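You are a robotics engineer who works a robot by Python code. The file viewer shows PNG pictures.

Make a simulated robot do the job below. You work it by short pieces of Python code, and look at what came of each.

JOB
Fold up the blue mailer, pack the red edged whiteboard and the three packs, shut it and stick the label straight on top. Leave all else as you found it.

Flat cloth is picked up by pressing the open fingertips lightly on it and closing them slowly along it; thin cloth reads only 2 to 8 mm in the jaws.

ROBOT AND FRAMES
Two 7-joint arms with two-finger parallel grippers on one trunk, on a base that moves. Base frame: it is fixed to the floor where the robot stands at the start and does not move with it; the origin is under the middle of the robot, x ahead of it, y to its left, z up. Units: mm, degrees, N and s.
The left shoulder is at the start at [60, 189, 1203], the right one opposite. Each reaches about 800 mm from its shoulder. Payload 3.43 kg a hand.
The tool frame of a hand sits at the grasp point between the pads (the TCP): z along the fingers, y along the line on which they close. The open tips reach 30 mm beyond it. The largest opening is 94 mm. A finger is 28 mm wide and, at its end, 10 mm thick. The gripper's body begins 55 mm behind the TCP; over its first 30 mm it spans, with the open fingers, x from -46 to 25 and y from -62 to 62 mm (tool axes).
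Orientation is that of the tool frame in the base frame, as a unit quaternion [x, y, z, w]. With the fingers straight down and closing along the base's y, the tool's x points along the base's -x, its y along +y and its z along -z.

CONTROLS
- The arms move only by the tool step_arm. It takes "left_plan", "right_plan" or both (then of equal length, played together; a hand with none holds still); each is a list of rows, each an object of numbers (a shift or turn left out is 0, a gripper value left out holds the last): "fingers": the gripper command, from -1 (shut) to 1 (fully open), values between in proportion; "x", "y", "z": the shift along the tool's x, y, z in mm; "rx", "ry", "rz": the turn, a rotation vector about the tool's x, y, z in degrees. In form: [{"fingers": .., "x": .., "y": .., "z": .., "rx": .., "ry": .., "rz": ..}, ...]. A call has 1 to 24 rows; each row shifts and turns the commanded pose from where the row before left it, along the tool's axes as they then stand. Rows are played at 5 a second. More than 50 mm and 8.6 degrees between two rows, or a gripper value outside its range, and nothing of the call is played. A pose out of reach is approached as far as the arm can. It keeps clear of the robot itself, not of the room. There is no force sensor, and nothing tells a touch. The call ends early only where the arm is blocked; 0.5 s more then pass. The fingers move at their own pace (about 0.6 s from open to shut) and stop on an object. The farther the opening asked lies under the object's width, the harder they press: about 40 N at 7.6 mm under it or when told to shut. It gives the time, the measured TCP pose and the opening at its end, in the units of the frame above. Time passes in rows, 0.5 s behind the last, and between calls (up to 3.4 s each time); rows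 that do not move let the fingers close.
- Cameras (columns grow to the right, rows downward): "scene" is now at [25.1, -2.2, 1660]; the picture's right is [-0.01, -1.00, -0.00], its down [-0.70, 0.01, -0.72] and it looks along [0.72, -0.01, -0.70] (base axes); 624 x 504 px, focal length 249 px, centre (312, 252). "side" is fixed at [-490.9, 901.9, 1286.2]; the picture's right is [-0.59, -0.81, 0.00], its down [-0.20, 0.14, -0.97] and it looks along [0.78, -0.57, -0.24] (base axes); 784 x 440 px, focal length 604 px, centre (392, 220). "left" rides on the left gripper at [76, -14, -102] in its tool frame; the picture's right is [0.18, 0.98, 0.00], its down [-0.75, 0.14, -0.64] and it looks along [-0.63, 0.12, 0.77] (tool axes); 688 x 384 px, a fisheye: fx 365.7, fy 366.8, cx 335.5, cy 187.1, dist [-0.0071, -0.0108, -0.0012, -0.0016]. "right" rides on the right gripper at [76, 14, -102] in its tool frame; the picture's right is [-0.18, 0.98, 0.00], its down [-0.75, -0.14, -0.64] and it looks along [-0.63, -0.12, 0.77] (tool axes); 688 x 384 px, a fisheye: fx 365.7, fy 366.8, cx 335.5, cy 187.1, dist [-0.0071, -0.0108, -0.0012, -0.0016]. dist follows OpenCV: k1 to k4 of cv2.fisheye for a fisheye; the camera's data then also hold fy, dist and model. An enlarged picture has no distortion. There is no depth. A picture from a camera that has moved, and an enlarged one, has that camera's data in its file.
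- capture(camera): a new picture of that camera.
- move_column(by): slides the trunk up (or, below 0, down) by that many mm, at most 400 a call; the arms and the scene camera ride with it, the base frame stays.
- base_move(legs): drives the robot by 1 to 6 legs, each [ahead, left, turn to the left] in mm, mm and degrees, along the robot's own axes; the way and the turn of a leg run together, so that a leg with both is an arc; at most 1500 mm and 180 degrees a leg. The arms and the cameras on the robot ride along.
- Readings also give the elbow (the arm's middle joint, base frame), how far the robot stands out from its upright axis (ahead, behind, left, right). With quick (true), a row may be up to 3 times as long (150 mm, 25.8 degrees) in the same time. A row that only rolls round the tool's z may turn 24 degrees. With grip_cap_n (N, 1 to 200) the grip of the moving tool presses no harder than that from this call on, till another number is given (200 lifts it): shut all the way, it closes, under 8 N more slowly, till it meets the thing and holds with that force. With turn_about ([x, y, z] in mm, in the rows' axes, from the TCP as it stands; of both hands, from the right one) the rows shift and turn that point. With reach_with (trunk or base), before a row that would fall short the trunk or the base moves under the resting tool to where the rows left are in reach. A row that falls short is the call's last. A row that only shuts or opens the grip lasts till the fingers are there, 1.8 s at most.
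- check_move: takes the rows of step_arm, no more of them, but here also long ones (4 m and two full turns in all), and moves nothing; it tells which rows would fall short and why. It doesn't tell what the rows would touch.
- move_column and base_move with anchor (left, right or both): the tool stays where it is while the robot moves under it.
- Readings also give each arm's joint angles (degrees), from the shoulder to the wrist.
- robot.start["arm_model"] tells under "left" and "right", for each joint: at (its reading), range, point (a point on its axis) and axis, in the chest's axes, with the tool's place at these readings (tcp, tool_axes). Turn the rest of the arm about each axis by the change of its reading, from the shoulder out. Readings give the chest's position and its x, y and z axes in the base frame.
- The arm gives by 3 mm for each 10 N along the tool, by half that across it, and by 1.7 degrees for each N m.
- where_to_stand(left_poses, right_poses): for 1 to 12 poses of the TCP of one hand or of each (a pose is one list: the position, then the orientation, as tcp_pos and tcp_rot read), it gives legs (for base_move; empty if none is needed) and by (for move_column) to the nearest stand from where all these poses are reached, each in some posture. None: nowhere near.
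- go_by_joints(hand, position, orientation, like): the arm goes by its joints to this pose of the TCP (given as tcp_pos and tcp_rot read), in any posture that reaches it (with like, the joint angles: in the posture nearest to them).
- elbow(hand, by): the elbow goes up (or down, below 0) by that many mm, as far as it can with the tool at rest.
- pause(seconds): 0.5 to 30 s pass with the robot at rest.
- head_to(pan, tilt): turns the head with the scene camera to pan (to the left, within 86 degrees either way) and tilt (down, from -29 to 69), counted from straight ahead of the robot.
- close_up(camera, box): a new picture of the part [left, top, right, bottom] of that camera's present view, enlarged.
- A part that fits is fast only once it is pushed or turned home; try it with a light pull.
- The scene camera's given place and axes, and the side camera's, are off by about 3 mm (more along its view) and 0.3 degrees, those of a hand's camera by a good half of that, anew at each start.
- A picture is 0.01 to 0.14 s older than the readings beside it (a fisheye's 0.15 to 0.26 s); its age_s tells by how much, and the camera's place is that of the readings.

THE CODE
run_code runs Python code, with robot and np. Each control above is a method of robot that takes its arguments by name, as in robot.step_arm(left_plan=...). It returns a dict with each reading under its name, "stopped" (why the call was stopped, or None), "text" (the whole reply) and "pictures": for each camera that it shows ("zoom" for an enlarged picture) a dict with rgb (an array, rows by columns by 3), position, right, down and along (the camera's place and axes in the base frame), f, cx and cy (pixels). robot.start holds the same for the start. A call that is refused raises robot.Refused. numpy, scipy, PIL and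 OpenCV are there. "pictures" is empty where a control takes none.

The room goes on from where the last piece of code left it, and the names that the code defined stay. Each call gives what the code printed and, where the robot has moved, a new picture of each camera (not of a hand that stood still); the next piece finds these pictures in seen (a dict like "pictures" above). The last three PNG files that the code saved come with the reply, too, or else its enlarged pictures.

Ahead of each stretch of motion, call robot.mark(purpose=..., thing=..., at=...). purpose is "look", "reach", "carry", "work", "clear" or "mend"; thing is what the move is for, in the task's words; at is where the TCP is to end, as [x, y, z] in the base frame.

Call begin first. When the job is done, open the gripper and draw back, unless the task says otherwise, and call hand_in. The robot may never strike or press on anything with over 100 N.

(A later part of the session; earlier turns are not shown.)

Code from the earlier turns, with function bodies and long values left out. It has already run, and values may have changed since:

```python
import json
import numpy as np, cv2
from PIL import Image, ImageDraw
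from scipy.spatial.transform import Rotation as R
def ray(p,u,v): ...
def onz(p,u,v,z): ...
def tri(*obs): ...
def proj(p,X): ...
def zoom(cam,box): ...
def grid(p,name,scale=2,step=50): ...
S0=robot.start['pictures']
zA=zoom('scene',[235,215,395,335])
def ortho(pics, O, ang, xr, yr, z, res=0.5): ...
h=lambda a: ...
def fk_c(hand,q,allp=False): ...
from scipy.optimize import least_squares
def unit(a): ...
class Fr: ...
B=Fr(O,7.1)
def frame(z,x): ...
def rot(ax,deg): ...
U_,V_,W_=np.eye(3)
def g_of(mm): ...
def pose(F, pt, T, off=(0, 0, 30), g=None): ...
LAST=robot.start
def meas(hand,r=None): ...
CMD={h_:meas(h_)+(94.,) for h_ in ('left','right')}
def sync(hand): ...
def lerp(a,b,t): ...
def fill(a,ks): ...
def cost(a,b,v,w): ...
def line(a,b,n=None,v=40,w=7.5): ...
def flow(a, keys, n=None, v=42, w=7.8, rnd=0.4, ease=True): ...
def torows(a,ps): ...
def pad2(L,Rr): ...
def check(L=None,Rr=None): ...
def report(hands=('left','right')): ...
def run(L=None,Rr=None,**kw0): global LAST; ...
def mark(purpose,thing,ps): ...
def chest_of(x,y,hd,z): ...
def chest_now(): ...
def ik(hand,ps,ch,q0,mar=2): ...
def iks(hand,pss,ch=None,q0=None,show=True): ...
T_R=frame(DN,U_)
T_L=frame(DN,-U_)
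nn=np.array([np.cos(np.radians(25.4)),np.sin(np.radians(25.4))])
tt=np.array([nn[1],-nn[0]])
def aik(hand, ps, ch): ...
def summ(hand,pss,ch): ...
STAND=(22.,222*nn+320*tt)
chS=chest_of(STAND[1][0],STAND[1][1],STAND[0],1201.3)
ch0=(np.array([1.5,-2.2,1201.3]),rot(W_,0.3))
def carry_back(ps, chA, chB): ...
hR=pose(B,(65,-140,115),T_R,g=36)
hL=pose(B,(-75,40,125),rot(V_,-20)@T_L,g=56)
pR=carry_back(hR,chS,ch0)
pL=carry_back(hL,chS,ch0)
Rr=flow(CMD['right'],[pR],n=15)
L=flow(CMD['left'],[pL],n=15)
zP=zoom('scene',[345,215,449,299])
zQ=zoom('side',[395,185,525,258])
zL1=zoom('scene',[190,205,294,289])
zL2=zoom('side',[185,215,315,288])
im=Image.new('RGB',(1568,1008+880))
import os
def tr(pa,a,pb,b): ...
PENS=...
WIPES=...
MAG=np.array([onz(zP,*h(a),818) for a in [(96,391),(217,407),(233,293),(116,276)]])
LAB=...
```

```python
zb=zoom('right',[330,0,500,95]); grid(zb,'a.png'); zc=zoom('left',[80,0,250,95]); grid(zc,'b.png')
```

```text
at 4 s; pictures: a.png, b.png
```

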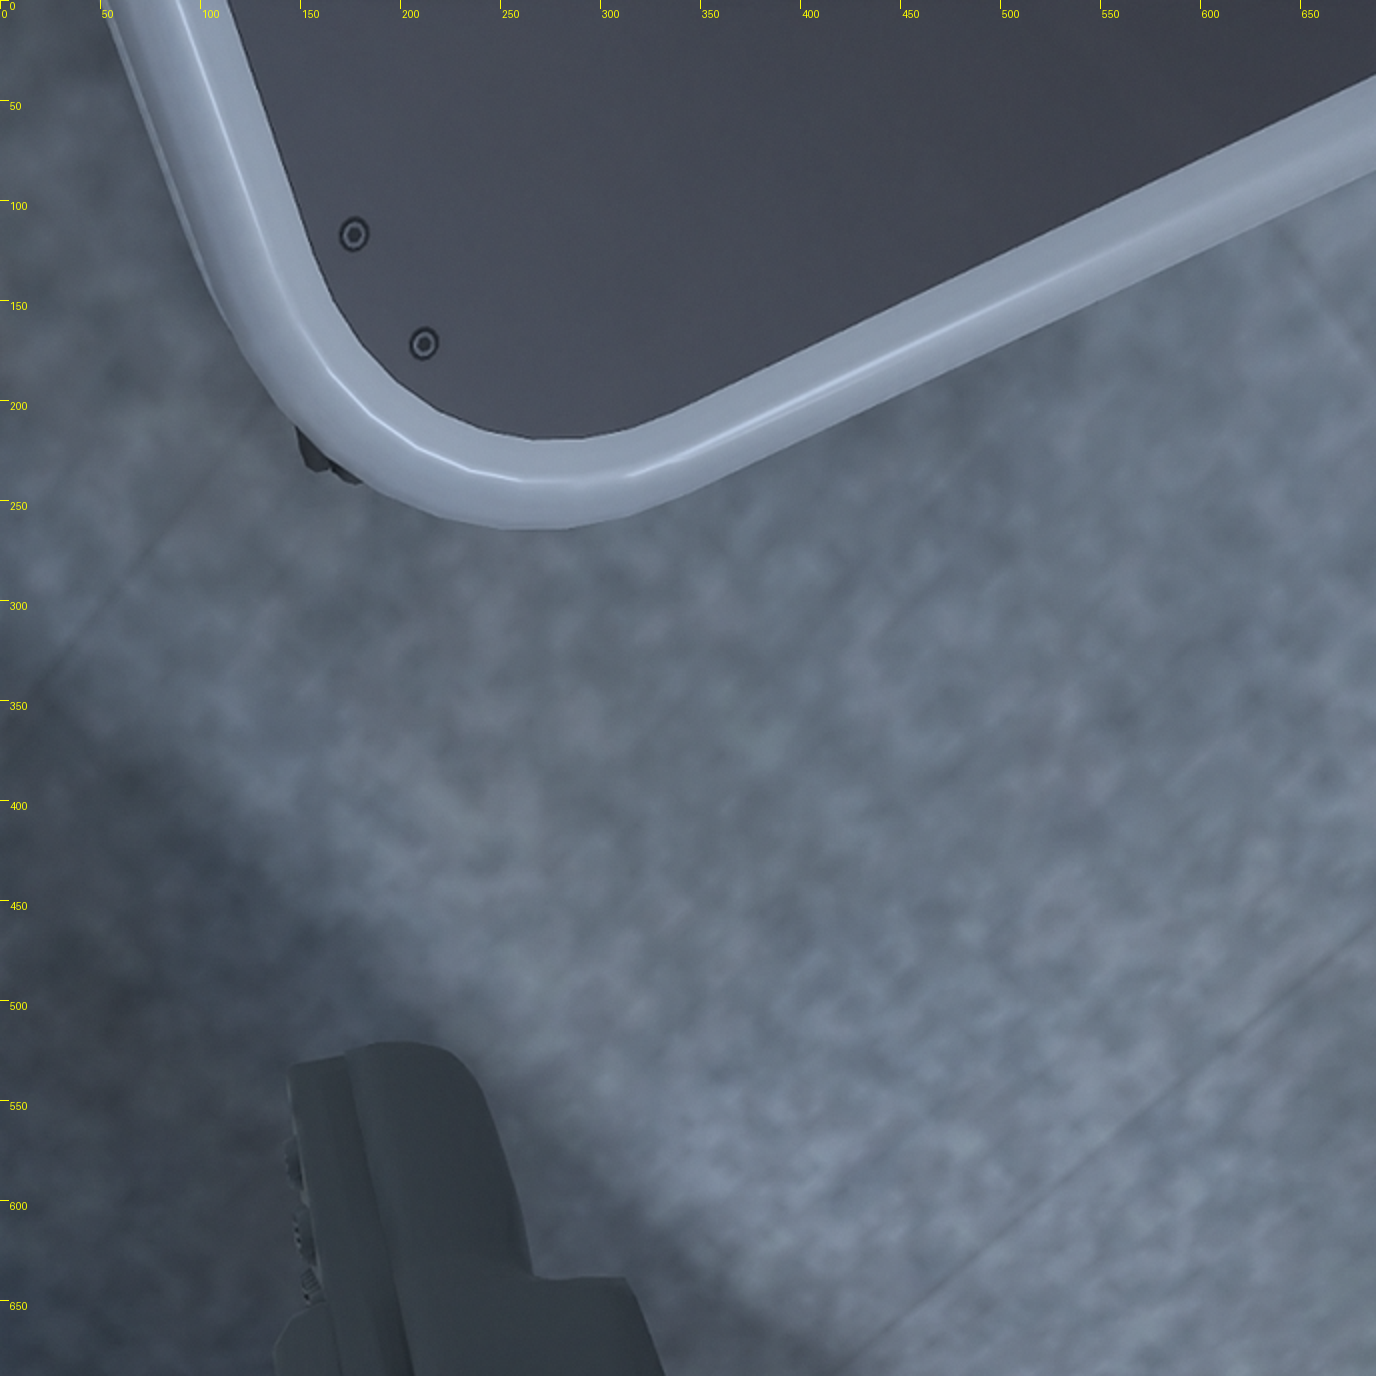

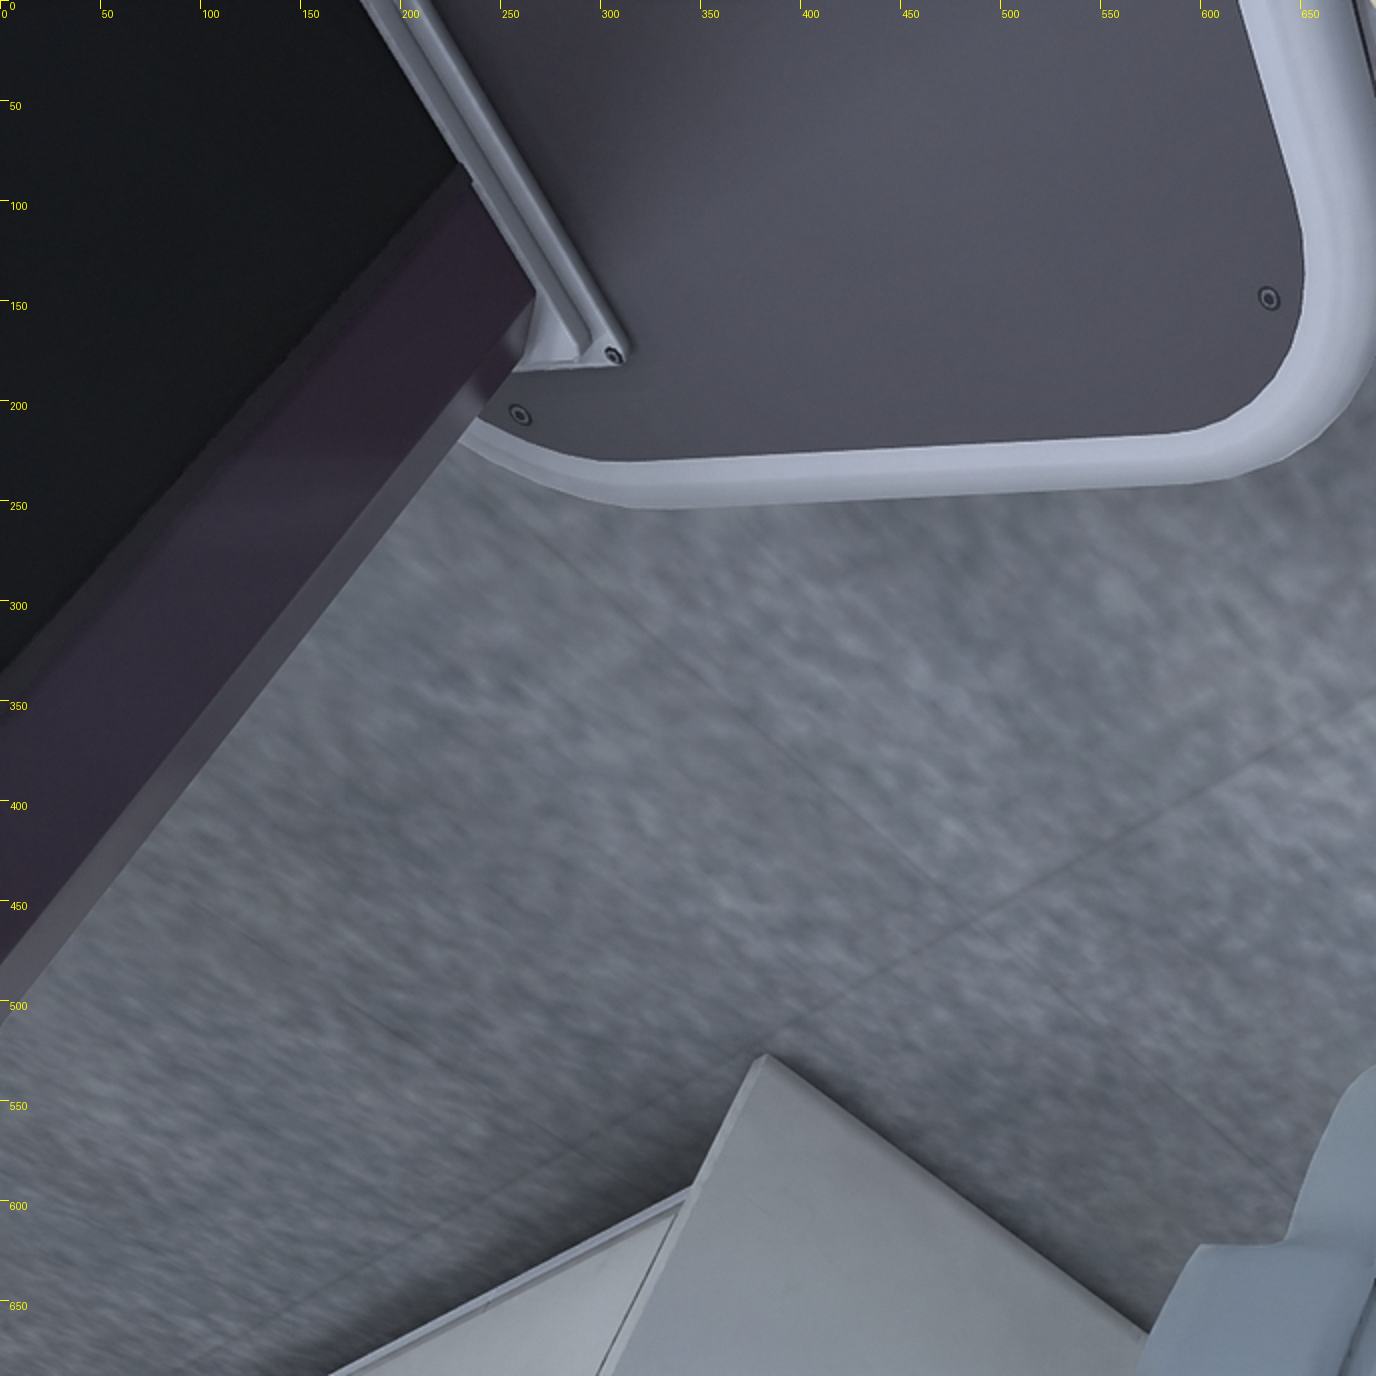

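```python
for z in (100,150,200,250):
    print(z,'front',onz(zb,*h((130,50)),z+0),onz(zb,*h((110,20)),z),'left',onz(zb,*h((1000,343)),z),'right',onz(zc,*h((900,497)),z),'back',onz(zc,*h((470,445)),z))
```

```text
100 front [231.3  39.6 100. ] [233.9  29.8 100. ] left [ -2.  238.7 100. ] right [ -91.  -264.9  100. ] back [-296.2 -228.8  100. ]
150 front [230.8  34.8 150. ] [233.2  25.5 150. ] left [  9.8 223.4 150. ] right [ -60.1 -238.5  150. ] back [-254.2 -204.3  150. ]
200 front [230.2  30.  200. ] [232.5  21.2 200. ] left [ 21.5 208.  200. ] right [ -29.3 -212.1  200. ] back [-212.2 -179.9  200. ]
250 front [229.7  25.2 250. ] [231.8  16.9 250. ] left [ 33.3 192.7 250. ] right [   1.6 -185.6  250. ] back [-170.2 -155.4  250. ]
at 4 s; pictures: none, as the robot has not moved
```

```python
def drive_to(x,y,hd,**kw):
    global LAST
    x0,y0,h0=LAST['robot x, y, heading'];th=np.radians(hd-h0)
    d=rot(W_,-h0)[:2,:2]@np.array([x-x0,y-y0])
    A=np.eye(2) if abs(th)<1e-4 else np.array([[np.sin(th),-(1-np.cos(th))],[1-np.cos(th),np.sin(th)]])/th
    a=np.linalg.solve(A,d);print('leg',a,hd-h0)
    LAST=robot.base_move(legs=[[float(a[0]),float(a[1]),float(hd-h0)]],**kw);print(LAST['text'])
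mark('reach','blue mailer',hR)
drive_to(STAND[1][0],STAND[1][1],STAND[0])
sync('left');sync('right');report()
```

```text
leg [ 297.  -262.2] 21.7
time_s: 7.4
left_tcp_pos: [730.4, 78.3, 952.0]
left_tcp_rot: [0.651, 0.738, -0.116, 0.13]
left_grip_width: 55.8
left_joint angles: [-0.8, 35.0, 32.9, 81.1, 30.9, 40.2, -129.6]
left_elbow: [562.0, 83.4, 1360.1]
right_tcp_pos: [567.4, -92.3, 944.7]
right_tcp_rot: [0.752, -0.659, 0.001, 0.001]
right_grip_width: 36.1
right_joint angles: [-47.5, 19.9, 36.3, 115.1, 0.0, 8.9, -28.0]
right_elbow: [541.3, -164.4, 1409.4]
trunk travel left (down, up): [-775.0, 215.0]
robot x, y, heading: [340.9, -204.0, 22.1]
stands out: [536.0, 263.0, 264.0, 281.0]
chest position: [344.6, -202.5, 1202.9]
chest axes: [[0.9267, 0.3758, -0.0021], [-0.3758, 0.9267, -0.0003], [0.0019, 0.0011, 1.0]]
head pan, tilt: [-0.5, 44.0]
left tip(box) [-65.6  44.5 123.8] err [0. 0. 0.] rot err [0. 0. 0.] grip 55.8 q [-0.8, 35.0, 32.9, 81.1, 30.9, 40.2, -129.6]
right tip(box) [  73.4 -138.3  114.7] err [0. 0. 0.] rot err [0. 0. 0.] grip 36.1 q [-47.5, 19.9, 36.3, 115.1, 0.0, 8.9, -28.0]
at 7 s; pictures: scene, right, left, side
```

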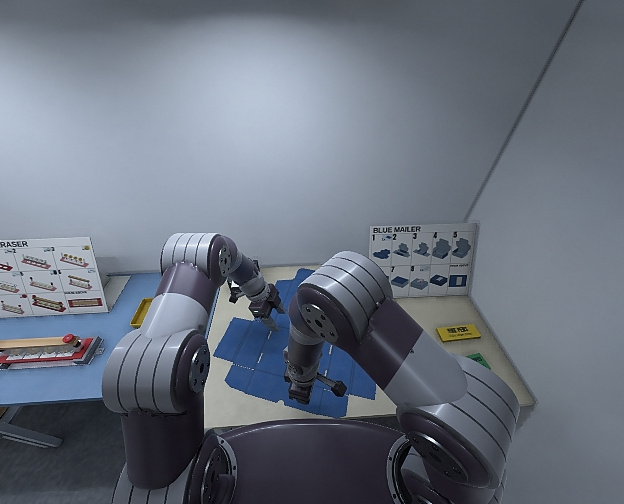

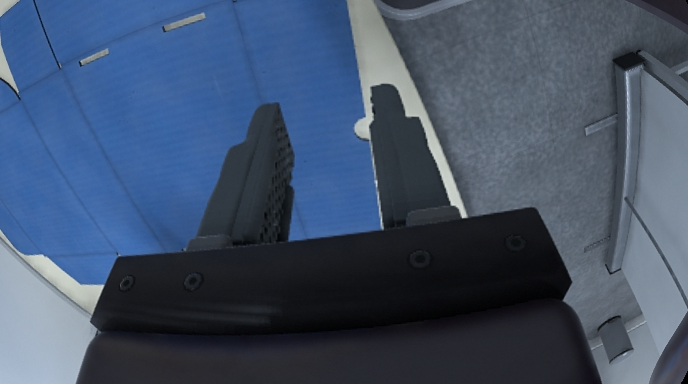

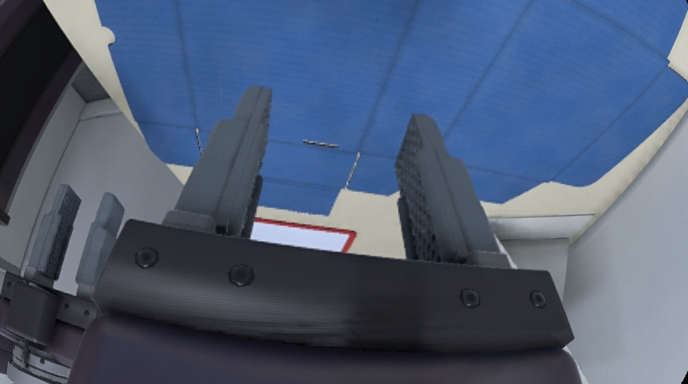

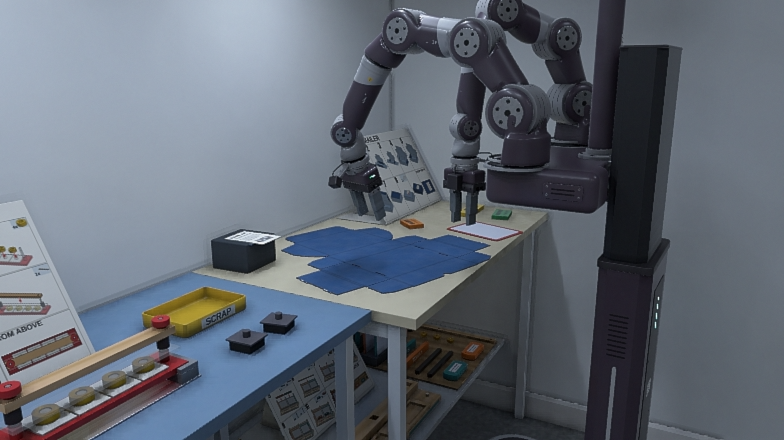

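```python
HZ=1.5
def hinge(P,p0,ax,deg): return (np.array(P,float)-p0)@rot(ax,deg).T+p0
def model(a={},top=3.0):
    g=lambda k:a.get(k,0.);out={}
    def poly(pts): return np.array([(x,y,top) for x,y in pts],float)
    out['base']=poly([(-120.5,-83.5),(120.5,-83.5),(120.5,83.5),(-120.5,83.5)])
    fF=lambda P:hinge(P,np.array([0,-83.5,HZ]),-U_,g('F')); fB=lambda P:hinge(P,np.array([0,83.5,HZ]),U_,g('B'))
    fL=lambda P:fB(hinge(P,np.array([0,158.5,HZ]),U_,g('Lid')))
    out['F']=fF(poly([(-117.5,-83.5),(117.5,-83.5),(117.5,-158.5),(11,-158.5),(8,-151),(0,-147.5),(-8,-151),(-11,-158.5),(-117.5,-158.5)]))
    out['B']=fB(poly([(-117.5,83.5),(117.5,83.5),(117.5,158.5),(-117.5,158.5)]))
    out['Lid']=fL(poly([(-109.5,158.5),(109.5,158.5),(109.5,321.5),(-109.5,321.5)]))
    out['T']=fL(hinge(poly([(-104,321.5),(104,321.5),(104,370),(98,384),(84,390),(-84,390),(-98,384),(-104,370)]),np.array([0,321.5,HZ]),U_,g('T')))
    for s,n in ((1,'R'),(-1,'L')):
        hv=lambda P,u,d:hinge(P,np.array([s*u,0,HZ]),-s*V_,d)
        ear=[(117.5,86.5),(193,86.5),(197,90),(197,140.5),(172,152.5),(117.5,156.5)]
        out['eF'+n]=fF(hv(poly([(s*x,-y) for x,y in ear]),117.5,g('eF'+n)))
        out['eB'+n]=fB(hv(poly([(s*x,y) for x,y in ear]),117.5,g('eB'+n)))
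        out['f'+n]=fL(hv(poly([(s*x,y) for x,y in [(109.5,160.5),(120,163),(133,170),(148,185),(162,205),(175,228),(175,291.5),(109.5,314.5)]]),109.5,g('f'+n)))
        fo=lambda P:hv(P,120.5,g('S'+n))
        out['S'+n]=fo(poly([(s*120.5,-85),(s*196.5,-85),(s*196.5,85),(s*120.5,85)]))
        fi=lambda P:fo(hv(hv(P,203,g('I'+n)/2),196.5,g('I'+n)/2))
        out['I'+n]=fi(poly([(s*x,y) for x,y in [(203,-80),(276,-78),(276,-61),(279,-59),(279,-30),(276,-28),(276,28),(279,30),(279,59),(276,61),(276,78),(203,80)]]))
        for k,sv in (('a',1),('b',-1)): out['slot'+n+k]=poly([(s*111.5,sv*27),(s*116.5,sv*27),(s*116.5,sv*61.5),(s*111.5,sv*61.5)])
    return out
def overlay(p,name,a={},F=None,scale=2,extra=[],top=3.0,keys=None):
    F=F or B
    im=Image.fromarray(p['rgb']); im=im.resize((im.width*scale,im.height*scale),Image.BICUBIC); d=ImageDraw.Draw(im)
    polys=[F.p(P) for k,P in model(a,top).items() if keys is None or k in keys]+list(extra)
    for P in polys:
        for i in range(len(P)):
            S=P[i]+np.linspace(0,1,14)[:,None]*(P[(i+1)%len(P)]-P[i]);ok=((S-p['position'])@p['along'])>10;uv=proj(p,S)*scale
            for j in range(0,13,2):
                if ok[j] and ok[j+1]: d.line([tuple(uv[j]),tuple(uv[j+1])],fill=(255,255,0))
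    for x in range(0,p['rgb'].shape[1],50): d.text((x*scale+2,0),str(x*scale),fill=(255,0,0))
    if name: im.save(name)
    return im
cap=lambda c:robot.capture(camera=c)['pictures'][c]
overlay(seen['right'],'a.png');overlay(seen['left'],'b.png');overlay(zoom('scene',[205,290,385,425]),'c.png')
```

```text
at 7 s; pictures: a.png, b.png, c.png
```

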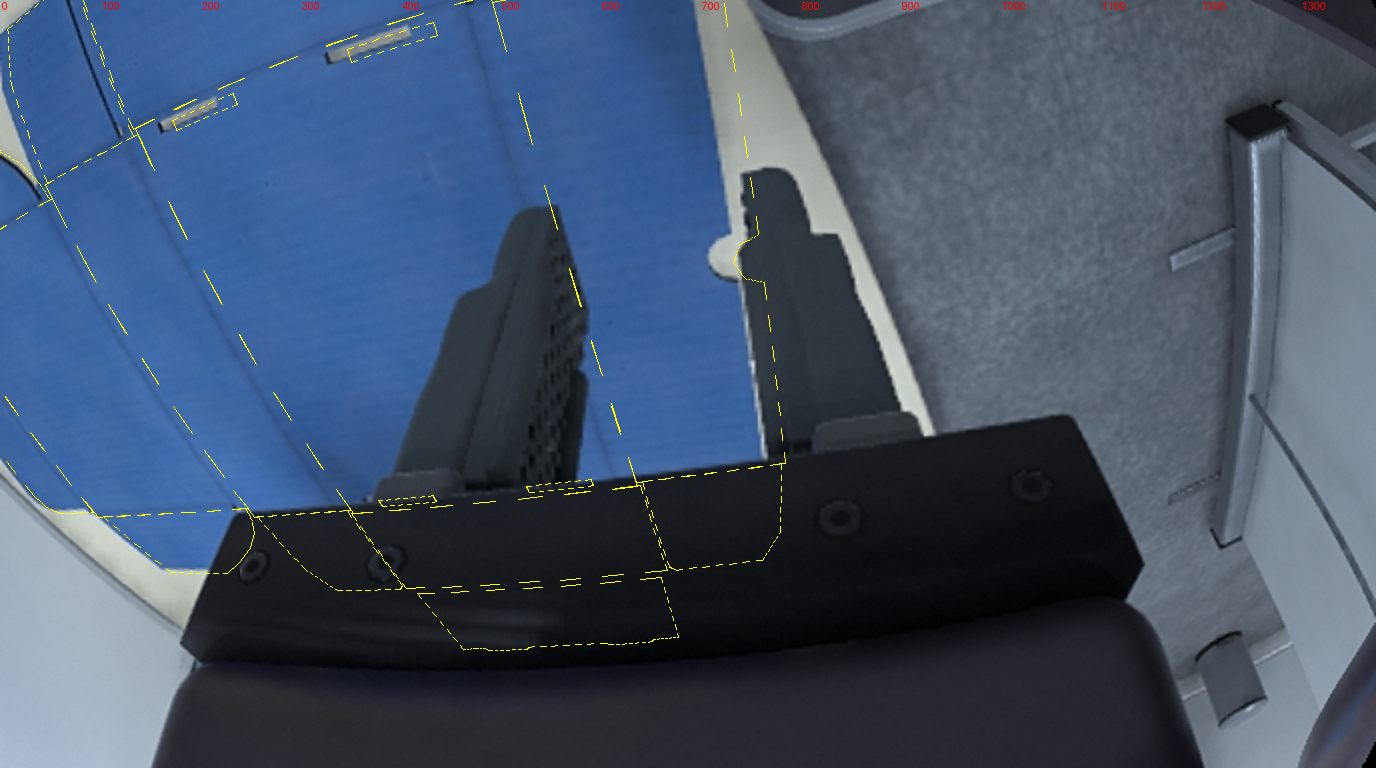

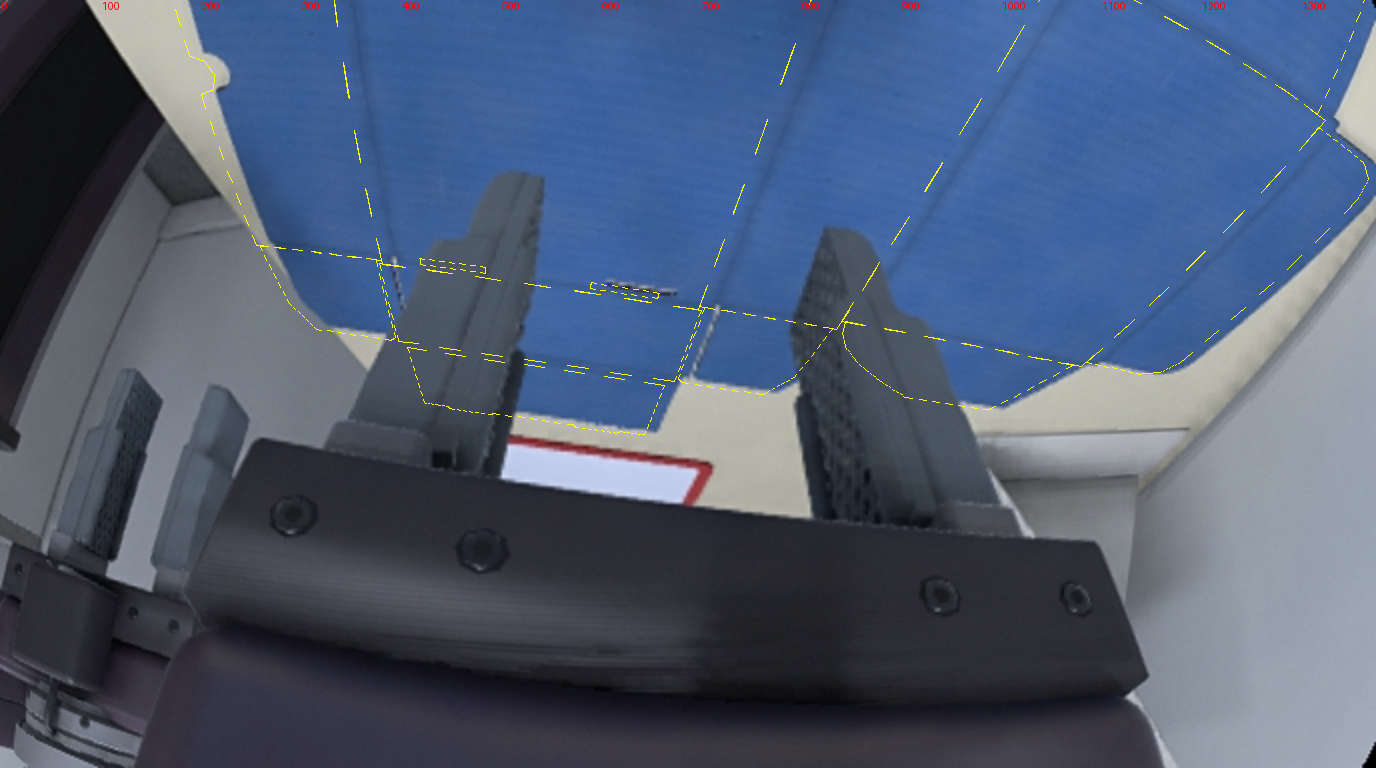

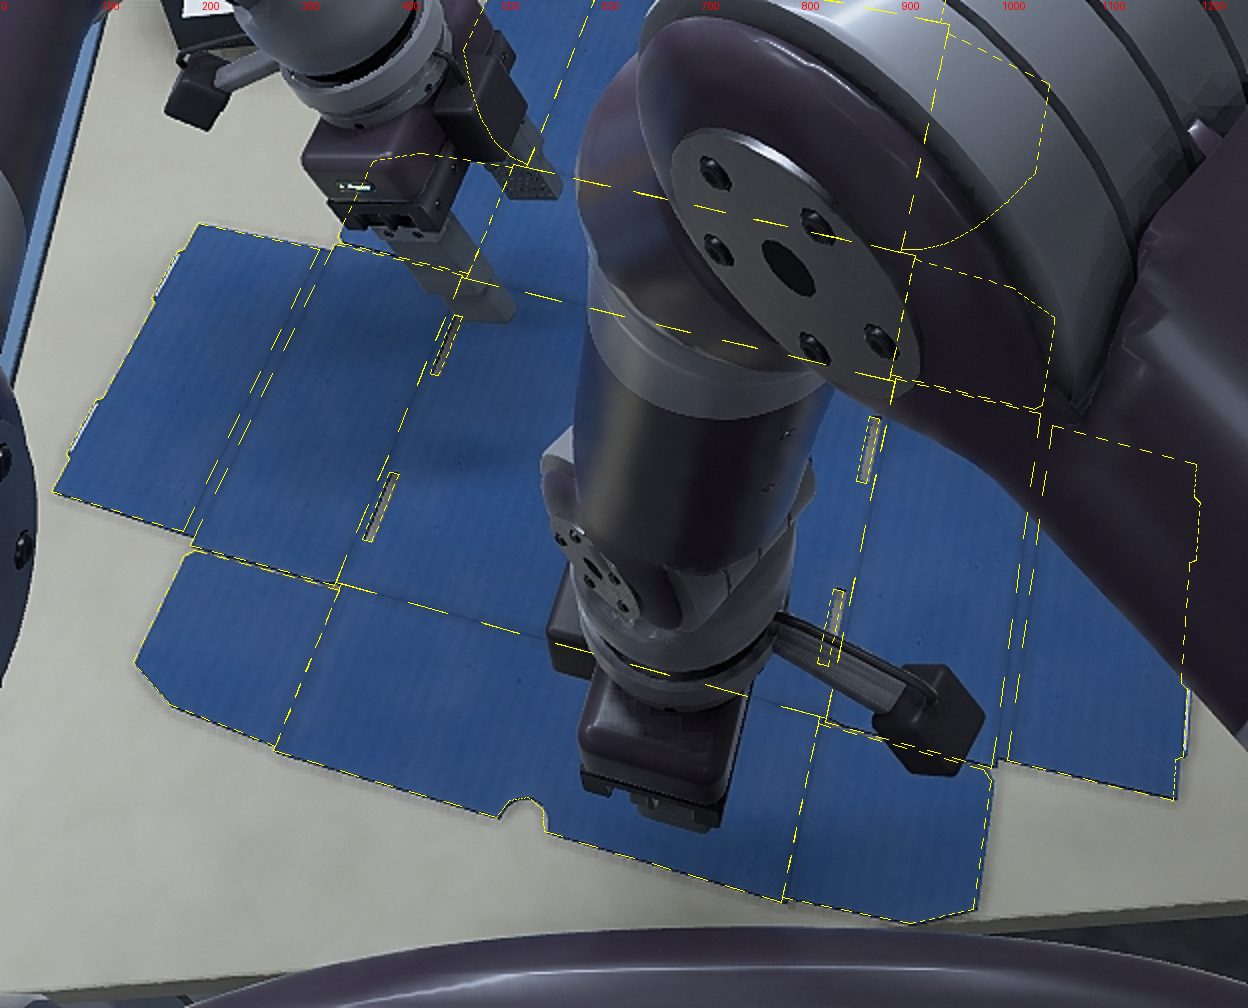

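```python
pr=cap('right');pl=cap('left')
print(pr['position'],seen['right']['position'],pr['age_s'],np.abs(pr['rgb'].astype(int)-seen['right']['rgb']).mean())
P,T=meas('right');print(T.T@(pr['position']-P));P,T=meas('left');print(T.T@(pl['position']-P))
print(np.round(pr['right'],4),np.round(pr['along'],4))
ortho([pr],B.O,B.ang,(-150,150),(-200,180),803,0.4).save('a.png')
ortho([pl],B.O,B.ang,(-150,300),(-200,400),803,0.6).save('b.png')
ortho([zoom('side',[275,205,505,310])],B.O,B.ang,(-300,300),(-200,400),803,0.6).save('c.png')
```

```text
[ 566.  -170.2 1047.9] [ 566.  -170.2 1047.9] 0.245 13.873543988210594
[  77.3   11.6 -103. ]
[  75.7  -15.2 -102.9]
[-1.   0.1  0. ] [ 0.   0.6 -0.8]
at 7 s; pictures: a.png, b.png, c.png
```

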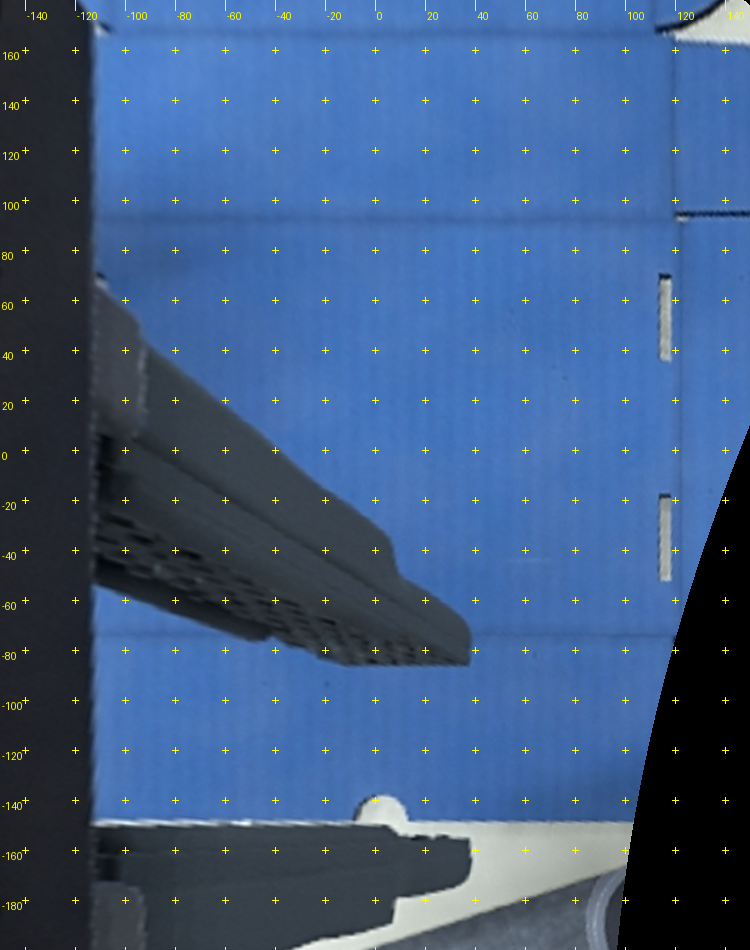

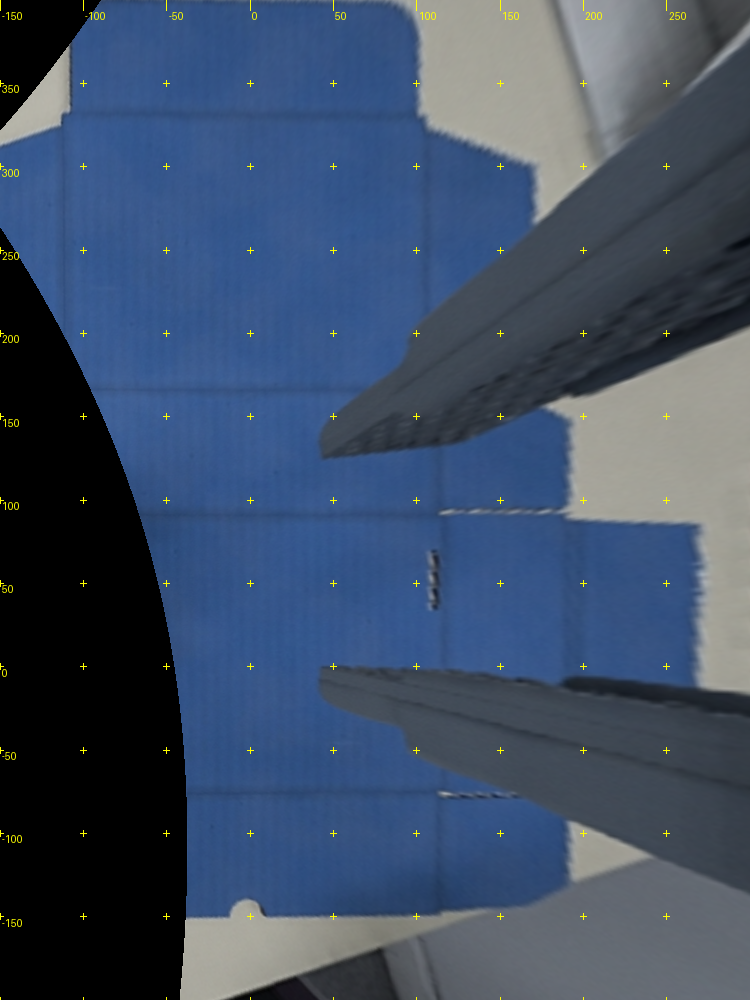

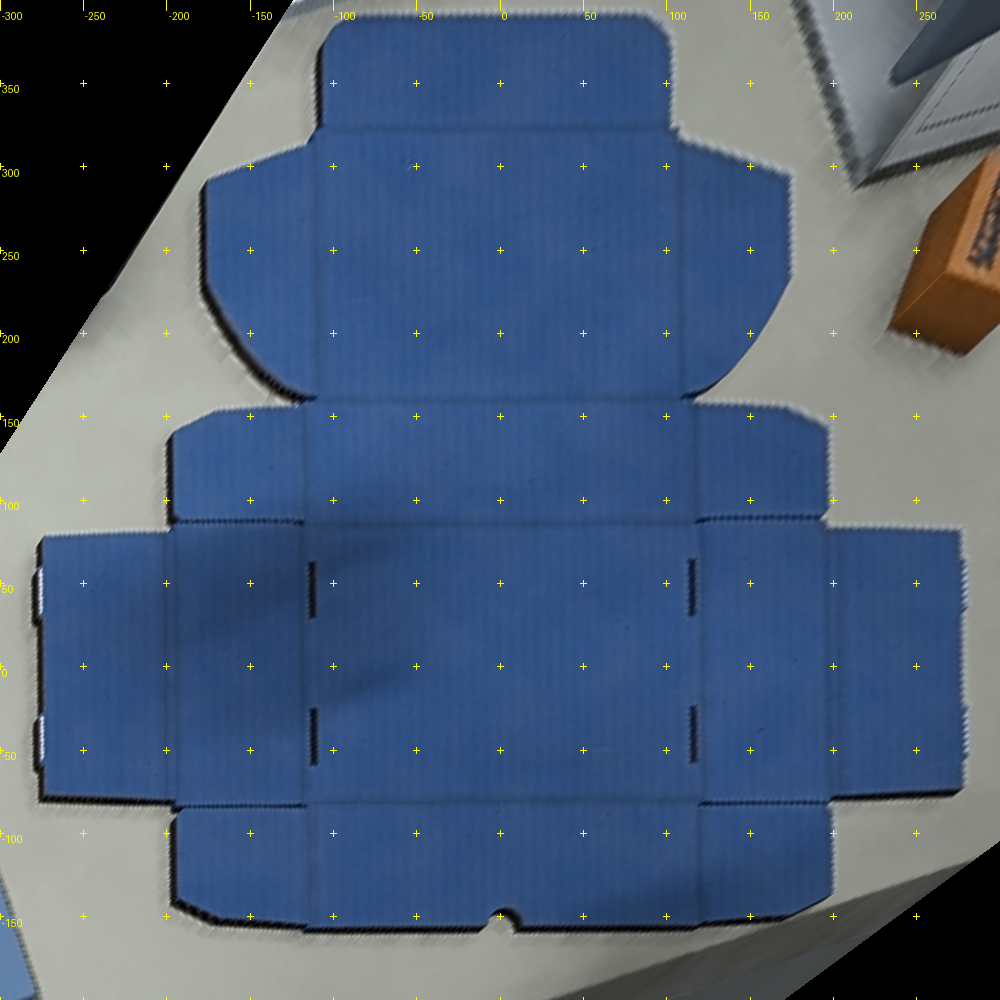

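```python
np.set_printoptions(precision=2, suppress=True, linewidth=170)
for hand in ('left','right'):
    for r,p in ((robot.start,S0[hand]),(LAST,{'left':pl,'right':pr}[hand])):
        P,T=meas(hand,r);print(hand,T.T@(p['position']-P),T.T@p['right'],T.T@p['along'], [float(x) for x in p['along']])
print(sorted(os.listdir('.')))
```

```text
left [  76.3   -14.5  -100.55] [0.18 0.98 0.  ] [-0.63  0.12  0.77] [0.6311, 0.1175, -0.7668]
left [  75.67  -15.22 -102.91] [ 0.19  0.98 -0.  ] [-0.63  0.12  0.77] [0.2244, -0.8329, -0.5059]
right [  75.84   15.35 -102.92] [-0.18  0.98  0.  ] [-0.63 -0.12  0.76] [0.631, -0.1197, -0.7665]
right [  77.33   11.63 -102.98] [-0.19  0.98 -0.  ] [-0.63 -0.12  0.77] [0.0341, 0.6405, -0.7672]
['.link', '.mark', '.new', '.shown', 'a.png', 'b.png', 'c.png', 'now.json', 'pics', 'printed.txt']
at 7 s; pictures: none, as the robot has not moved
```

```python
print(sorted(os.listdir('pics')))
f=[x for x in sorted(os.listdir('pics')) if 'right' in x]
for x in f: print(x,Image.open('pics/'+x).info)
ps_=cap('scene')
for r,p in ((robot.start,S0['scene']),(LAST,ps_)):
    x,y,hd=r['robot x, y, heading'];M=rot(W_,hd)
    print('cam in robot',M.T@(p['position']-np.array([x,y,0])),M.T@p['along']*100,'chest in robot',M.T@(np.array(r['chest position'])-np.array([x,y,0])))
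    C=np.array(r['chest position']);A=np.array(r['chest axes']).T
    for hand in ('left','right'):
        P,T=fk_c(hand,r[hand+'_joint angles']);print(hand,'fk-read',C+A@P-np.array(r[hand+'_tcp_pos']))
```

```text
['000_left.json', '000_left.png', '000_right.json', '000_right.png', '000_scene.json', '000_scene.png', '000_side.json', '000_side.png', '001_left.json', '001_left.png', '001_right.json', '001_right.png', '001_scene.json', '001_scene.png', '001_side.json', '001_side.png', '002_zoom.json', '002_zoom.png', '003_zoom.json', '003_zoom.png', '004_zoom.json', '004_zoom.png', '005_zoom.json', '005_zoom.png', '006_zoom.json', '006_zoom.png', '007_zoom.json', '007_zoom.png', '008_zoom.json', '008_zoom.png', '009_zoom.json', '009_zoom.png', '010_zoom.json', '010_zoom.png', '011_zoom.json', '011_zoom.png', '012_zoom.json', '012_zoom.png', '013_zoom.json', '013_zoom.png', '014_zoom.json', '014_zoom.png', '015_zoom.json', '015_zoom.png', '016_zoom.json', '016_zoom.png', '017_zoom.json', '017_zoom.png', '018_zoom.json', '018_zoom.png', '019_zoom.json', '019_zoom.png', '020_zoom.json', '020_zoom.png', '021_zoom.json', '021_zoom.png', '023_left.json', '023_left.png', '023_right.json', '023_right.png', '023_scene.json', '023_scene.png', '023_side.json', '023_side.png', '024_zoom.json', '024_zoom.png', '025_zoom.json', '025_zoom.png', '027_left.json', '027_left.png', '027_right.json', '027_right.png', '027_scene.json', '027_scene.png', '027_side.json', '027_side.png', '028_zoom.json', '028_zoom.png', '029_zoom.json', '029_zoom.png', '030_zoom.json', '030_zoom.png', '031_zoom.json', '031_zoom.png', '033_left.json', '033_left.png', '033_right.json', '033_right.png', '033_scene.json', '033_scene.png', '033_side.json', '033_side.png', '034_zoom.json', '034_zoom.png', '035_zoom.json',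 '035_zoom.png', '037_left.json', '037_left.png', '037_right.json', '037_right.png', '037_scene.json', '037_scene.png', '037_side.json', '037_side.png', '038_zoom.json', '038_zoom.png', '039_right.json', '039_right.png', '040_left.json', '040_left.png', '041_zoom.json', '041_zoom.png']
Traceback (most recent call last):
  File "code21", line 4, in <module>
    for x in f: print(x,Image.open('pics/'+x).info)
                        ~~~~~~~~~~^^^^^^^^^^^
PIL.UnidentifiedImageError: cannot identify image file 'pics/000_right.json'
at 7 s; pictures: none, as the robot has not moved
```

```python
def load(n):
    p=json.load(open('pics/%s.json'%n));p={k:(np.array(v) if isinstance(v,list) else v) for k,v in p.items()};p['rgb']=np.array(Image.open('pics/%s.png'%n).convert('RGB'));return p
for n in ('000_right','001_right','033_right','037_right','000_left','033_left','037_left','000_scene','033_scene','037_scene'):
    p=load(n);print(n,p['position'],p['along']*100)
ps_=cap('scene')
for r,p in ((robot.start,S0['scene']),(LAST,ps_)):
    x,y,hd=r['robot x, y, heading'];M=rot(W_,hd)
    print('cam in robot',M.T@(p['position']-np.array([x,y,0])),M.T@p['along']*100,'chest in robot',M.T@(np.array(r['chest position'])-np.array([x,y,0])))
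    C=np.array(r['chest position']);A=np.array(r['chest axes']).T
    for hand in ('left','right'):
        P,T=fk_c(hand,r[hand+'_joint angles']);print(hand,'fk-read',C+A@P-np.array(r[hand+'_tcp_pos']))
print('cmd after move 1',pR[0],pL[0])
for hand,ps,P in (('right',pR,[250.3,19.5,944.3]),('left',pL,[463.8,115.6,951.8])):
    p=load('033_'+hand);print(hand,'cam-cmd',ps[1].T@(p['position']-ps[0]),'cam-read',ps[1].T@(p['position']-P))
```

```text
000_right [ 322.6 -490.  1061.6] [ 63.1  -11.97 -76.65]
001_right [ 322.6 -490.  1061.6] [ 63.1  -11.97 -76.65]
033_right [ 221.1  -51.8 1048. ] [ 27.05  58.19 -76.7 ]
037_right [ 566.  -170.2 1047.9] [  3.41  64.05 -76.72]
000_left [ 371.1  206.9 1071.1] [ 63.11  11.75 -76.68]
033_left [ 477.6  221.9 1021.3] [-10.63 -85.71 -50.41]
037_left [ 702.2  182.  1022.7] [ 22.44 -83.29 -50.59]
000_scene [  25.1   -2.2 1660. ] [ 71.85  -0.62 -69.55]
033_scene [  24.5    0.3 1660. ] [ 71.88  -0.73 -69.52]
037_scene [ 366.3 -193.8 1660. ] [ 66.83  26.34 -69.57]
cam in robot [  27.36   -7.14 1660.  ] [ 71.85  -1.   -69.55] chest in robot [   3.76   -7.02 1201.3 ]
left fk-read [-3.02 -1.37 -0.8 ]
right fk-read [-2.61  1.73 -0.08]
cam in robot [  27.37   -0.11 1660.  ] [ 71.83  -0.74 -69.57] chest in robot [   3.99   -0.   1202.9 ]
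left fk-read [-2.86 -0.35  2.04]
right fk-read [-1.03 -0.8   0.12]
cmd after move 1 [252.82  15.7  945.  ] [464.89 115.74 953.19]
right cam-cmd [  73.32   13.68 -103.  ] cam-read [  76.36   10.28 -103.7 ]
left cam-cmd [  76.26  -14.46 -100.24] cam-read [  76.16  -13.44 -101.68]
at 7 s; pictures: none, as the robot has not moved
```

```python
def rect(p,F,cu,cv,half,z=803,res=0.5):
    us=np.arange(-half,half+1e-6,res);U,V=np.meshgrid(cu+us,cv-us)
    P=F.p(np.stack([U,V,np.full(U.shape,z-800.)],-1).reshape(-1,3))
    uv=proj(p,P).reshape(U.shape+(2,)).astype(np.float32);H,W=p['rgb'].shape[:2]
    ok=(uv[...,0]>1)&(uv[...,0]<W-2)&(uv[...,1]>1)&(uv[...,1]<H-2)&(((P-p['position'])@p['along']).reshape(U.shape)>0)
    return cv2.remap(p['rgb'],uv[...,0]-0.5,uv[...,1]-0.5,cv2.INTER_CUBIC),ok
def bl(im):
    f=im.astype(np.float32)+8; return cv2.GaussianBlur((f[...,0]/f[...,2]),(0,0),1.5)
feats=[(114,44),(114,-44),(-114,44),(-114,-44),(0,-153),(190,-142),(-190,-142),(276,78),(276,-78),(-276,78),(-276,-78),(190,145),(-190,145),(175,291),(-175,291),(98,384),(-98,384),(109,318),(-109,318),(200,83),(-200,83),(200,-83),(-200,-83),(125,160),(-125,160)]
zN=zoom('scene',[205,290,385,425]);zSide=zoom('side',[275,205,505,310])
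views=[('scene',zA),('scene',zN),('side',zSide),('left',load('000_left')),('left',load('033_left')),('left',pl),('right',load('000_right')),('right',load('033_right')),('right',pr)]
obs=[]
for fi,(cu,cv) in enumerate(feats):
    t,ok=rect(zA,B,cu,cv,22)
    if not ok.all() or (cu,cv)==(-276,-78) or (cu,cv)==(-200,-83): continue
    t=bl(t)
    for vi,(cn,p) in enumerate(views):
        s,ok=rect(p,B,cu,cv,36)
        if ok.mean()<0.8: continue
        m=cv2.matchTemplate(bl(s),t,cv2.TM_CCOEFF_NORMED);_,mx,_,(x,y)=cv2.minMaxLoc(m)
        if mx>0.9 and 0<x<m.shape[1]-1 and 0<y<m.shape[0]-1:
            du,dv=(x-28)*0.5,-(y-28)*0.5;obs.append((fi,vi,proj(p,B.p(cu+du,cv+dv,3))[0],du,dv,mx))
for vi in range(1,len(views)): print(vi,views[vi][0],[(feats[o[0]],o[3],o[4]) for o in obs if o[1]==vi])
def corr(p,c):
    A=np.stack([p['right'],p['down'],p['along']],1);q=dict(p);q['position']=p['position']+A@c[:3]
    A2=A@R.from_rotvec(np.radians(c[3:6])).as_matrix();q['right'],q['down'],q['along']=A2.T;return q
cams=['scene','side','left','right']
def res(x):
    F=Fr(x[:2],x[2]);r=[]
    cp=[corr(p,x[5+6*cams.index(cn):][:6]) for cn,p in views]
    for fi,vi,uv,*_ in obs:
        X=F.p(feats[fi][0]*x[4],feats[fi][1]*x[4],x[3]);p=cp[vi];d=np.linalg.norm(X-p['position'])
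        r+=list((proj(p,X)[0]-uv)*d/p['f']/0.7)
    for i,cn in enumerate(cams):
        k=1 if i<2 else 0.55;c=x[5+6*i:][:6];r+=list(c[:3]/(k*np.array([2,2,4])))+list(c[3:]/(0.25*k))
    return np.array(r+[(x[4]-1)/0.01])
s=least_squares(res,np.r_[B.O[:2],B.ang,3,1,np.zeros(24)],loss='soft_l1');cov=np.linalg.inv(s.jac.T@s.jac)
print(s.x[:5],np.sqrt(np.diag(cov))[:5],'\n',s.x[5:].reshape(4,6),np.std(s.fun))
```

```text
1 scene [((-114, -44), 1.0, 0.5), ((0, -153), 1.0, 0.5), ((-190, -142), 0.0, 1.0), ((276, -78), 1.5, 1.0), ((-276, 78), 0.5, 0.5), ((-200, 83), 1.0, 0.5)]
2 side [((0, -153), 2.0, 3.0), ((-190, -142), 2.0, 2.0), ((276, 78), 0.0, 3.5), ((276, -78), 0.5, 3.5), ((-276, 78), 1.5, 0.5), ((190, 145), -0.5, 3.0), ((-190, 145), 0.0, 0.5), ((175, 291), -1.0, 2.5), ((98, 384), -1.5, 1.5), ((-98, 384), -1.5, 0.0), ((109, 318), -2.0, 1.5), ((-109, 318), -3.5, -0.5), ((200, 83), -0.5, 3.0), ((-200, 83), 0.0, 1.0), ((200, -83), 1.5, 2.5), ((125, 160), -2.0, 2.0), ((-125, 160), -1.5, 1.5)]
3 left [((114, -44), -6.5, 2.5), ((0, -153), -4.5, 4.5), ((-190, -142), -2.0, 4.0), ((276, 78), -8.5, 1.0), ((190, 145), -7.5, 0.5), ((200, 83), -8.0, 1.0)]
4 left [((0, -153), -1.0, 6.5), ((276, 78), 1.5, 7.5), ((190, 145), 3.0, 9.5), ((200, 83), 1.0, 7.5), ((200, -83), -3.5, 7.5), ((125, 160), 1.0, 9.5)]
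5 left [((114, 44), -4.5, 8.5), ((0, -153), -2.5, 9.5), ((276, 78), -7.5, 7.5), ((175, 291), -4.5, 8.5), ((98, 384), -3.0, 10.0), ((109, 318), -3.5, 8.5), ((-109, 318), -2.5, 10.5), ((200, 83), -6.0, 7.5)]
6 right [((190, 145), 4.0, 3.5), ((98, 384), -1.0, 3.5), ((-98, 384), 5.0, 6.5), ((109, 318), 5.0, 2.5), ((-109, 318), 5.5, 6.0), ((200, -83), 3.5, 4.5), ((125, 160), 7.0, 5.0)]
7 right [((-114, 44), 3.0, 6.0), ((-114, -44), 3.0, 6.5), ((0, -153), 2.0, 7.0), ((-190, 145), 3.5, 7.0), ((-175, 291), 2.5, 7.0), ((-98, 384), 3.0, 6.0), ((-109, 318), 2.5, 5.5), ((-125, 160), 0.5, 6.5)]
8 right [((114, 44), 2.0, 8.5), ((0, -153), 2.0, 11.5), ((-175, 291), 5.5, 8.0), ((-98, 384), 5.5, 7.0), ((-109, 318), 5.5, 7.5), ((125, 160), 1.5, 7.5)]
[702.65  -0.26   7.33   1.45   1.  ] [0.54 0.54 0.06 1.17 0.  ] 
 [[ 1.22 -2.36  5.66  0.08 -0.2  -0.16]
 [-4.06  1.09 -1.5   0.02 -0.02  0.06]
 [-0.31 -0.52 -0.46 -0.1  -0.02 -0.33]
 [ 1.86  1.    0.69  0.04  0.2  -0.18]] 1.1704581065482043
at 7 s; pictures: 043_zoom.png, 044_zoom.png
```

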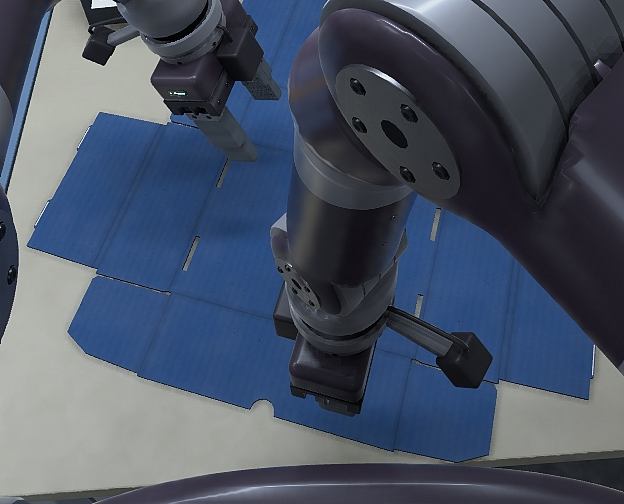

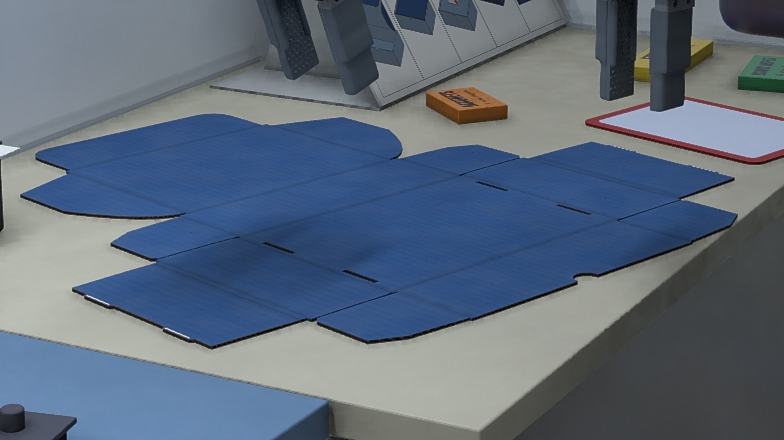

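```python
CAL={cn:s.x[5+6*i:][:6].copy() for i,cn in enumerate(cams)}
B=Fr((703.3,-0.3),7.3)
STORE=[]
def keep():
    for hand in ('left','right'):
        if hand in LAST.get('pictures',{}): STORE.append((hand,meas(hand),LAST['pictures'][hand],CMD[hand]))
TH_L=rot(V_,-20)@T_L
holdL=pose(B,(-42,25,2-4.0),TH_L,off=(12,0,30),g=78)
TF=rot(U_,4.5)@T_R
preR=pose(B,(36,-166,5),TF,off=(0,30,30),g=60)
L=flow(CMD['left'],[pose(B,(-42,25,14),TH_L,off=(12,0,30),g=78)],n=5)+line(pose(B,(-42,25,14),TH_L,off=(12,0,30),g=78),holdL,3)
Rr=flow(CMD['right'],[preR],n=8)
t=robot.check_move(left_plan=torows(CMD['left'],L),right_plan=torows(CMD['right'],Rr))['text'];print(t)
if 'every row' in t:
    mark('reach','blue mailer',preR); run(L,Rr); keep()
```

```text
every row is in reach
left tip(box) [-31.98  24.71   7.74] err [-1.34 -0.42  5.6 ] rot err [ 0.27 -0.17 -0.01] grip 78.1 q [-4.9, 49.7, 40.1, 70.6, 42.7, 30.2, -139.1]
right tip(box) [  34.9  -135.86    6.29] err [-1.07  0.29 -1.06] rot err [-0.11  0.04  0.17] grip 60.1 q [-52.0, 29.7, 61.4, 80.0, -29.9, 8.2, 6.3]
t 9.8 chest [343.1, -202.1, 1202.5]
at 10 s; pictures: scene, right, left, side
```

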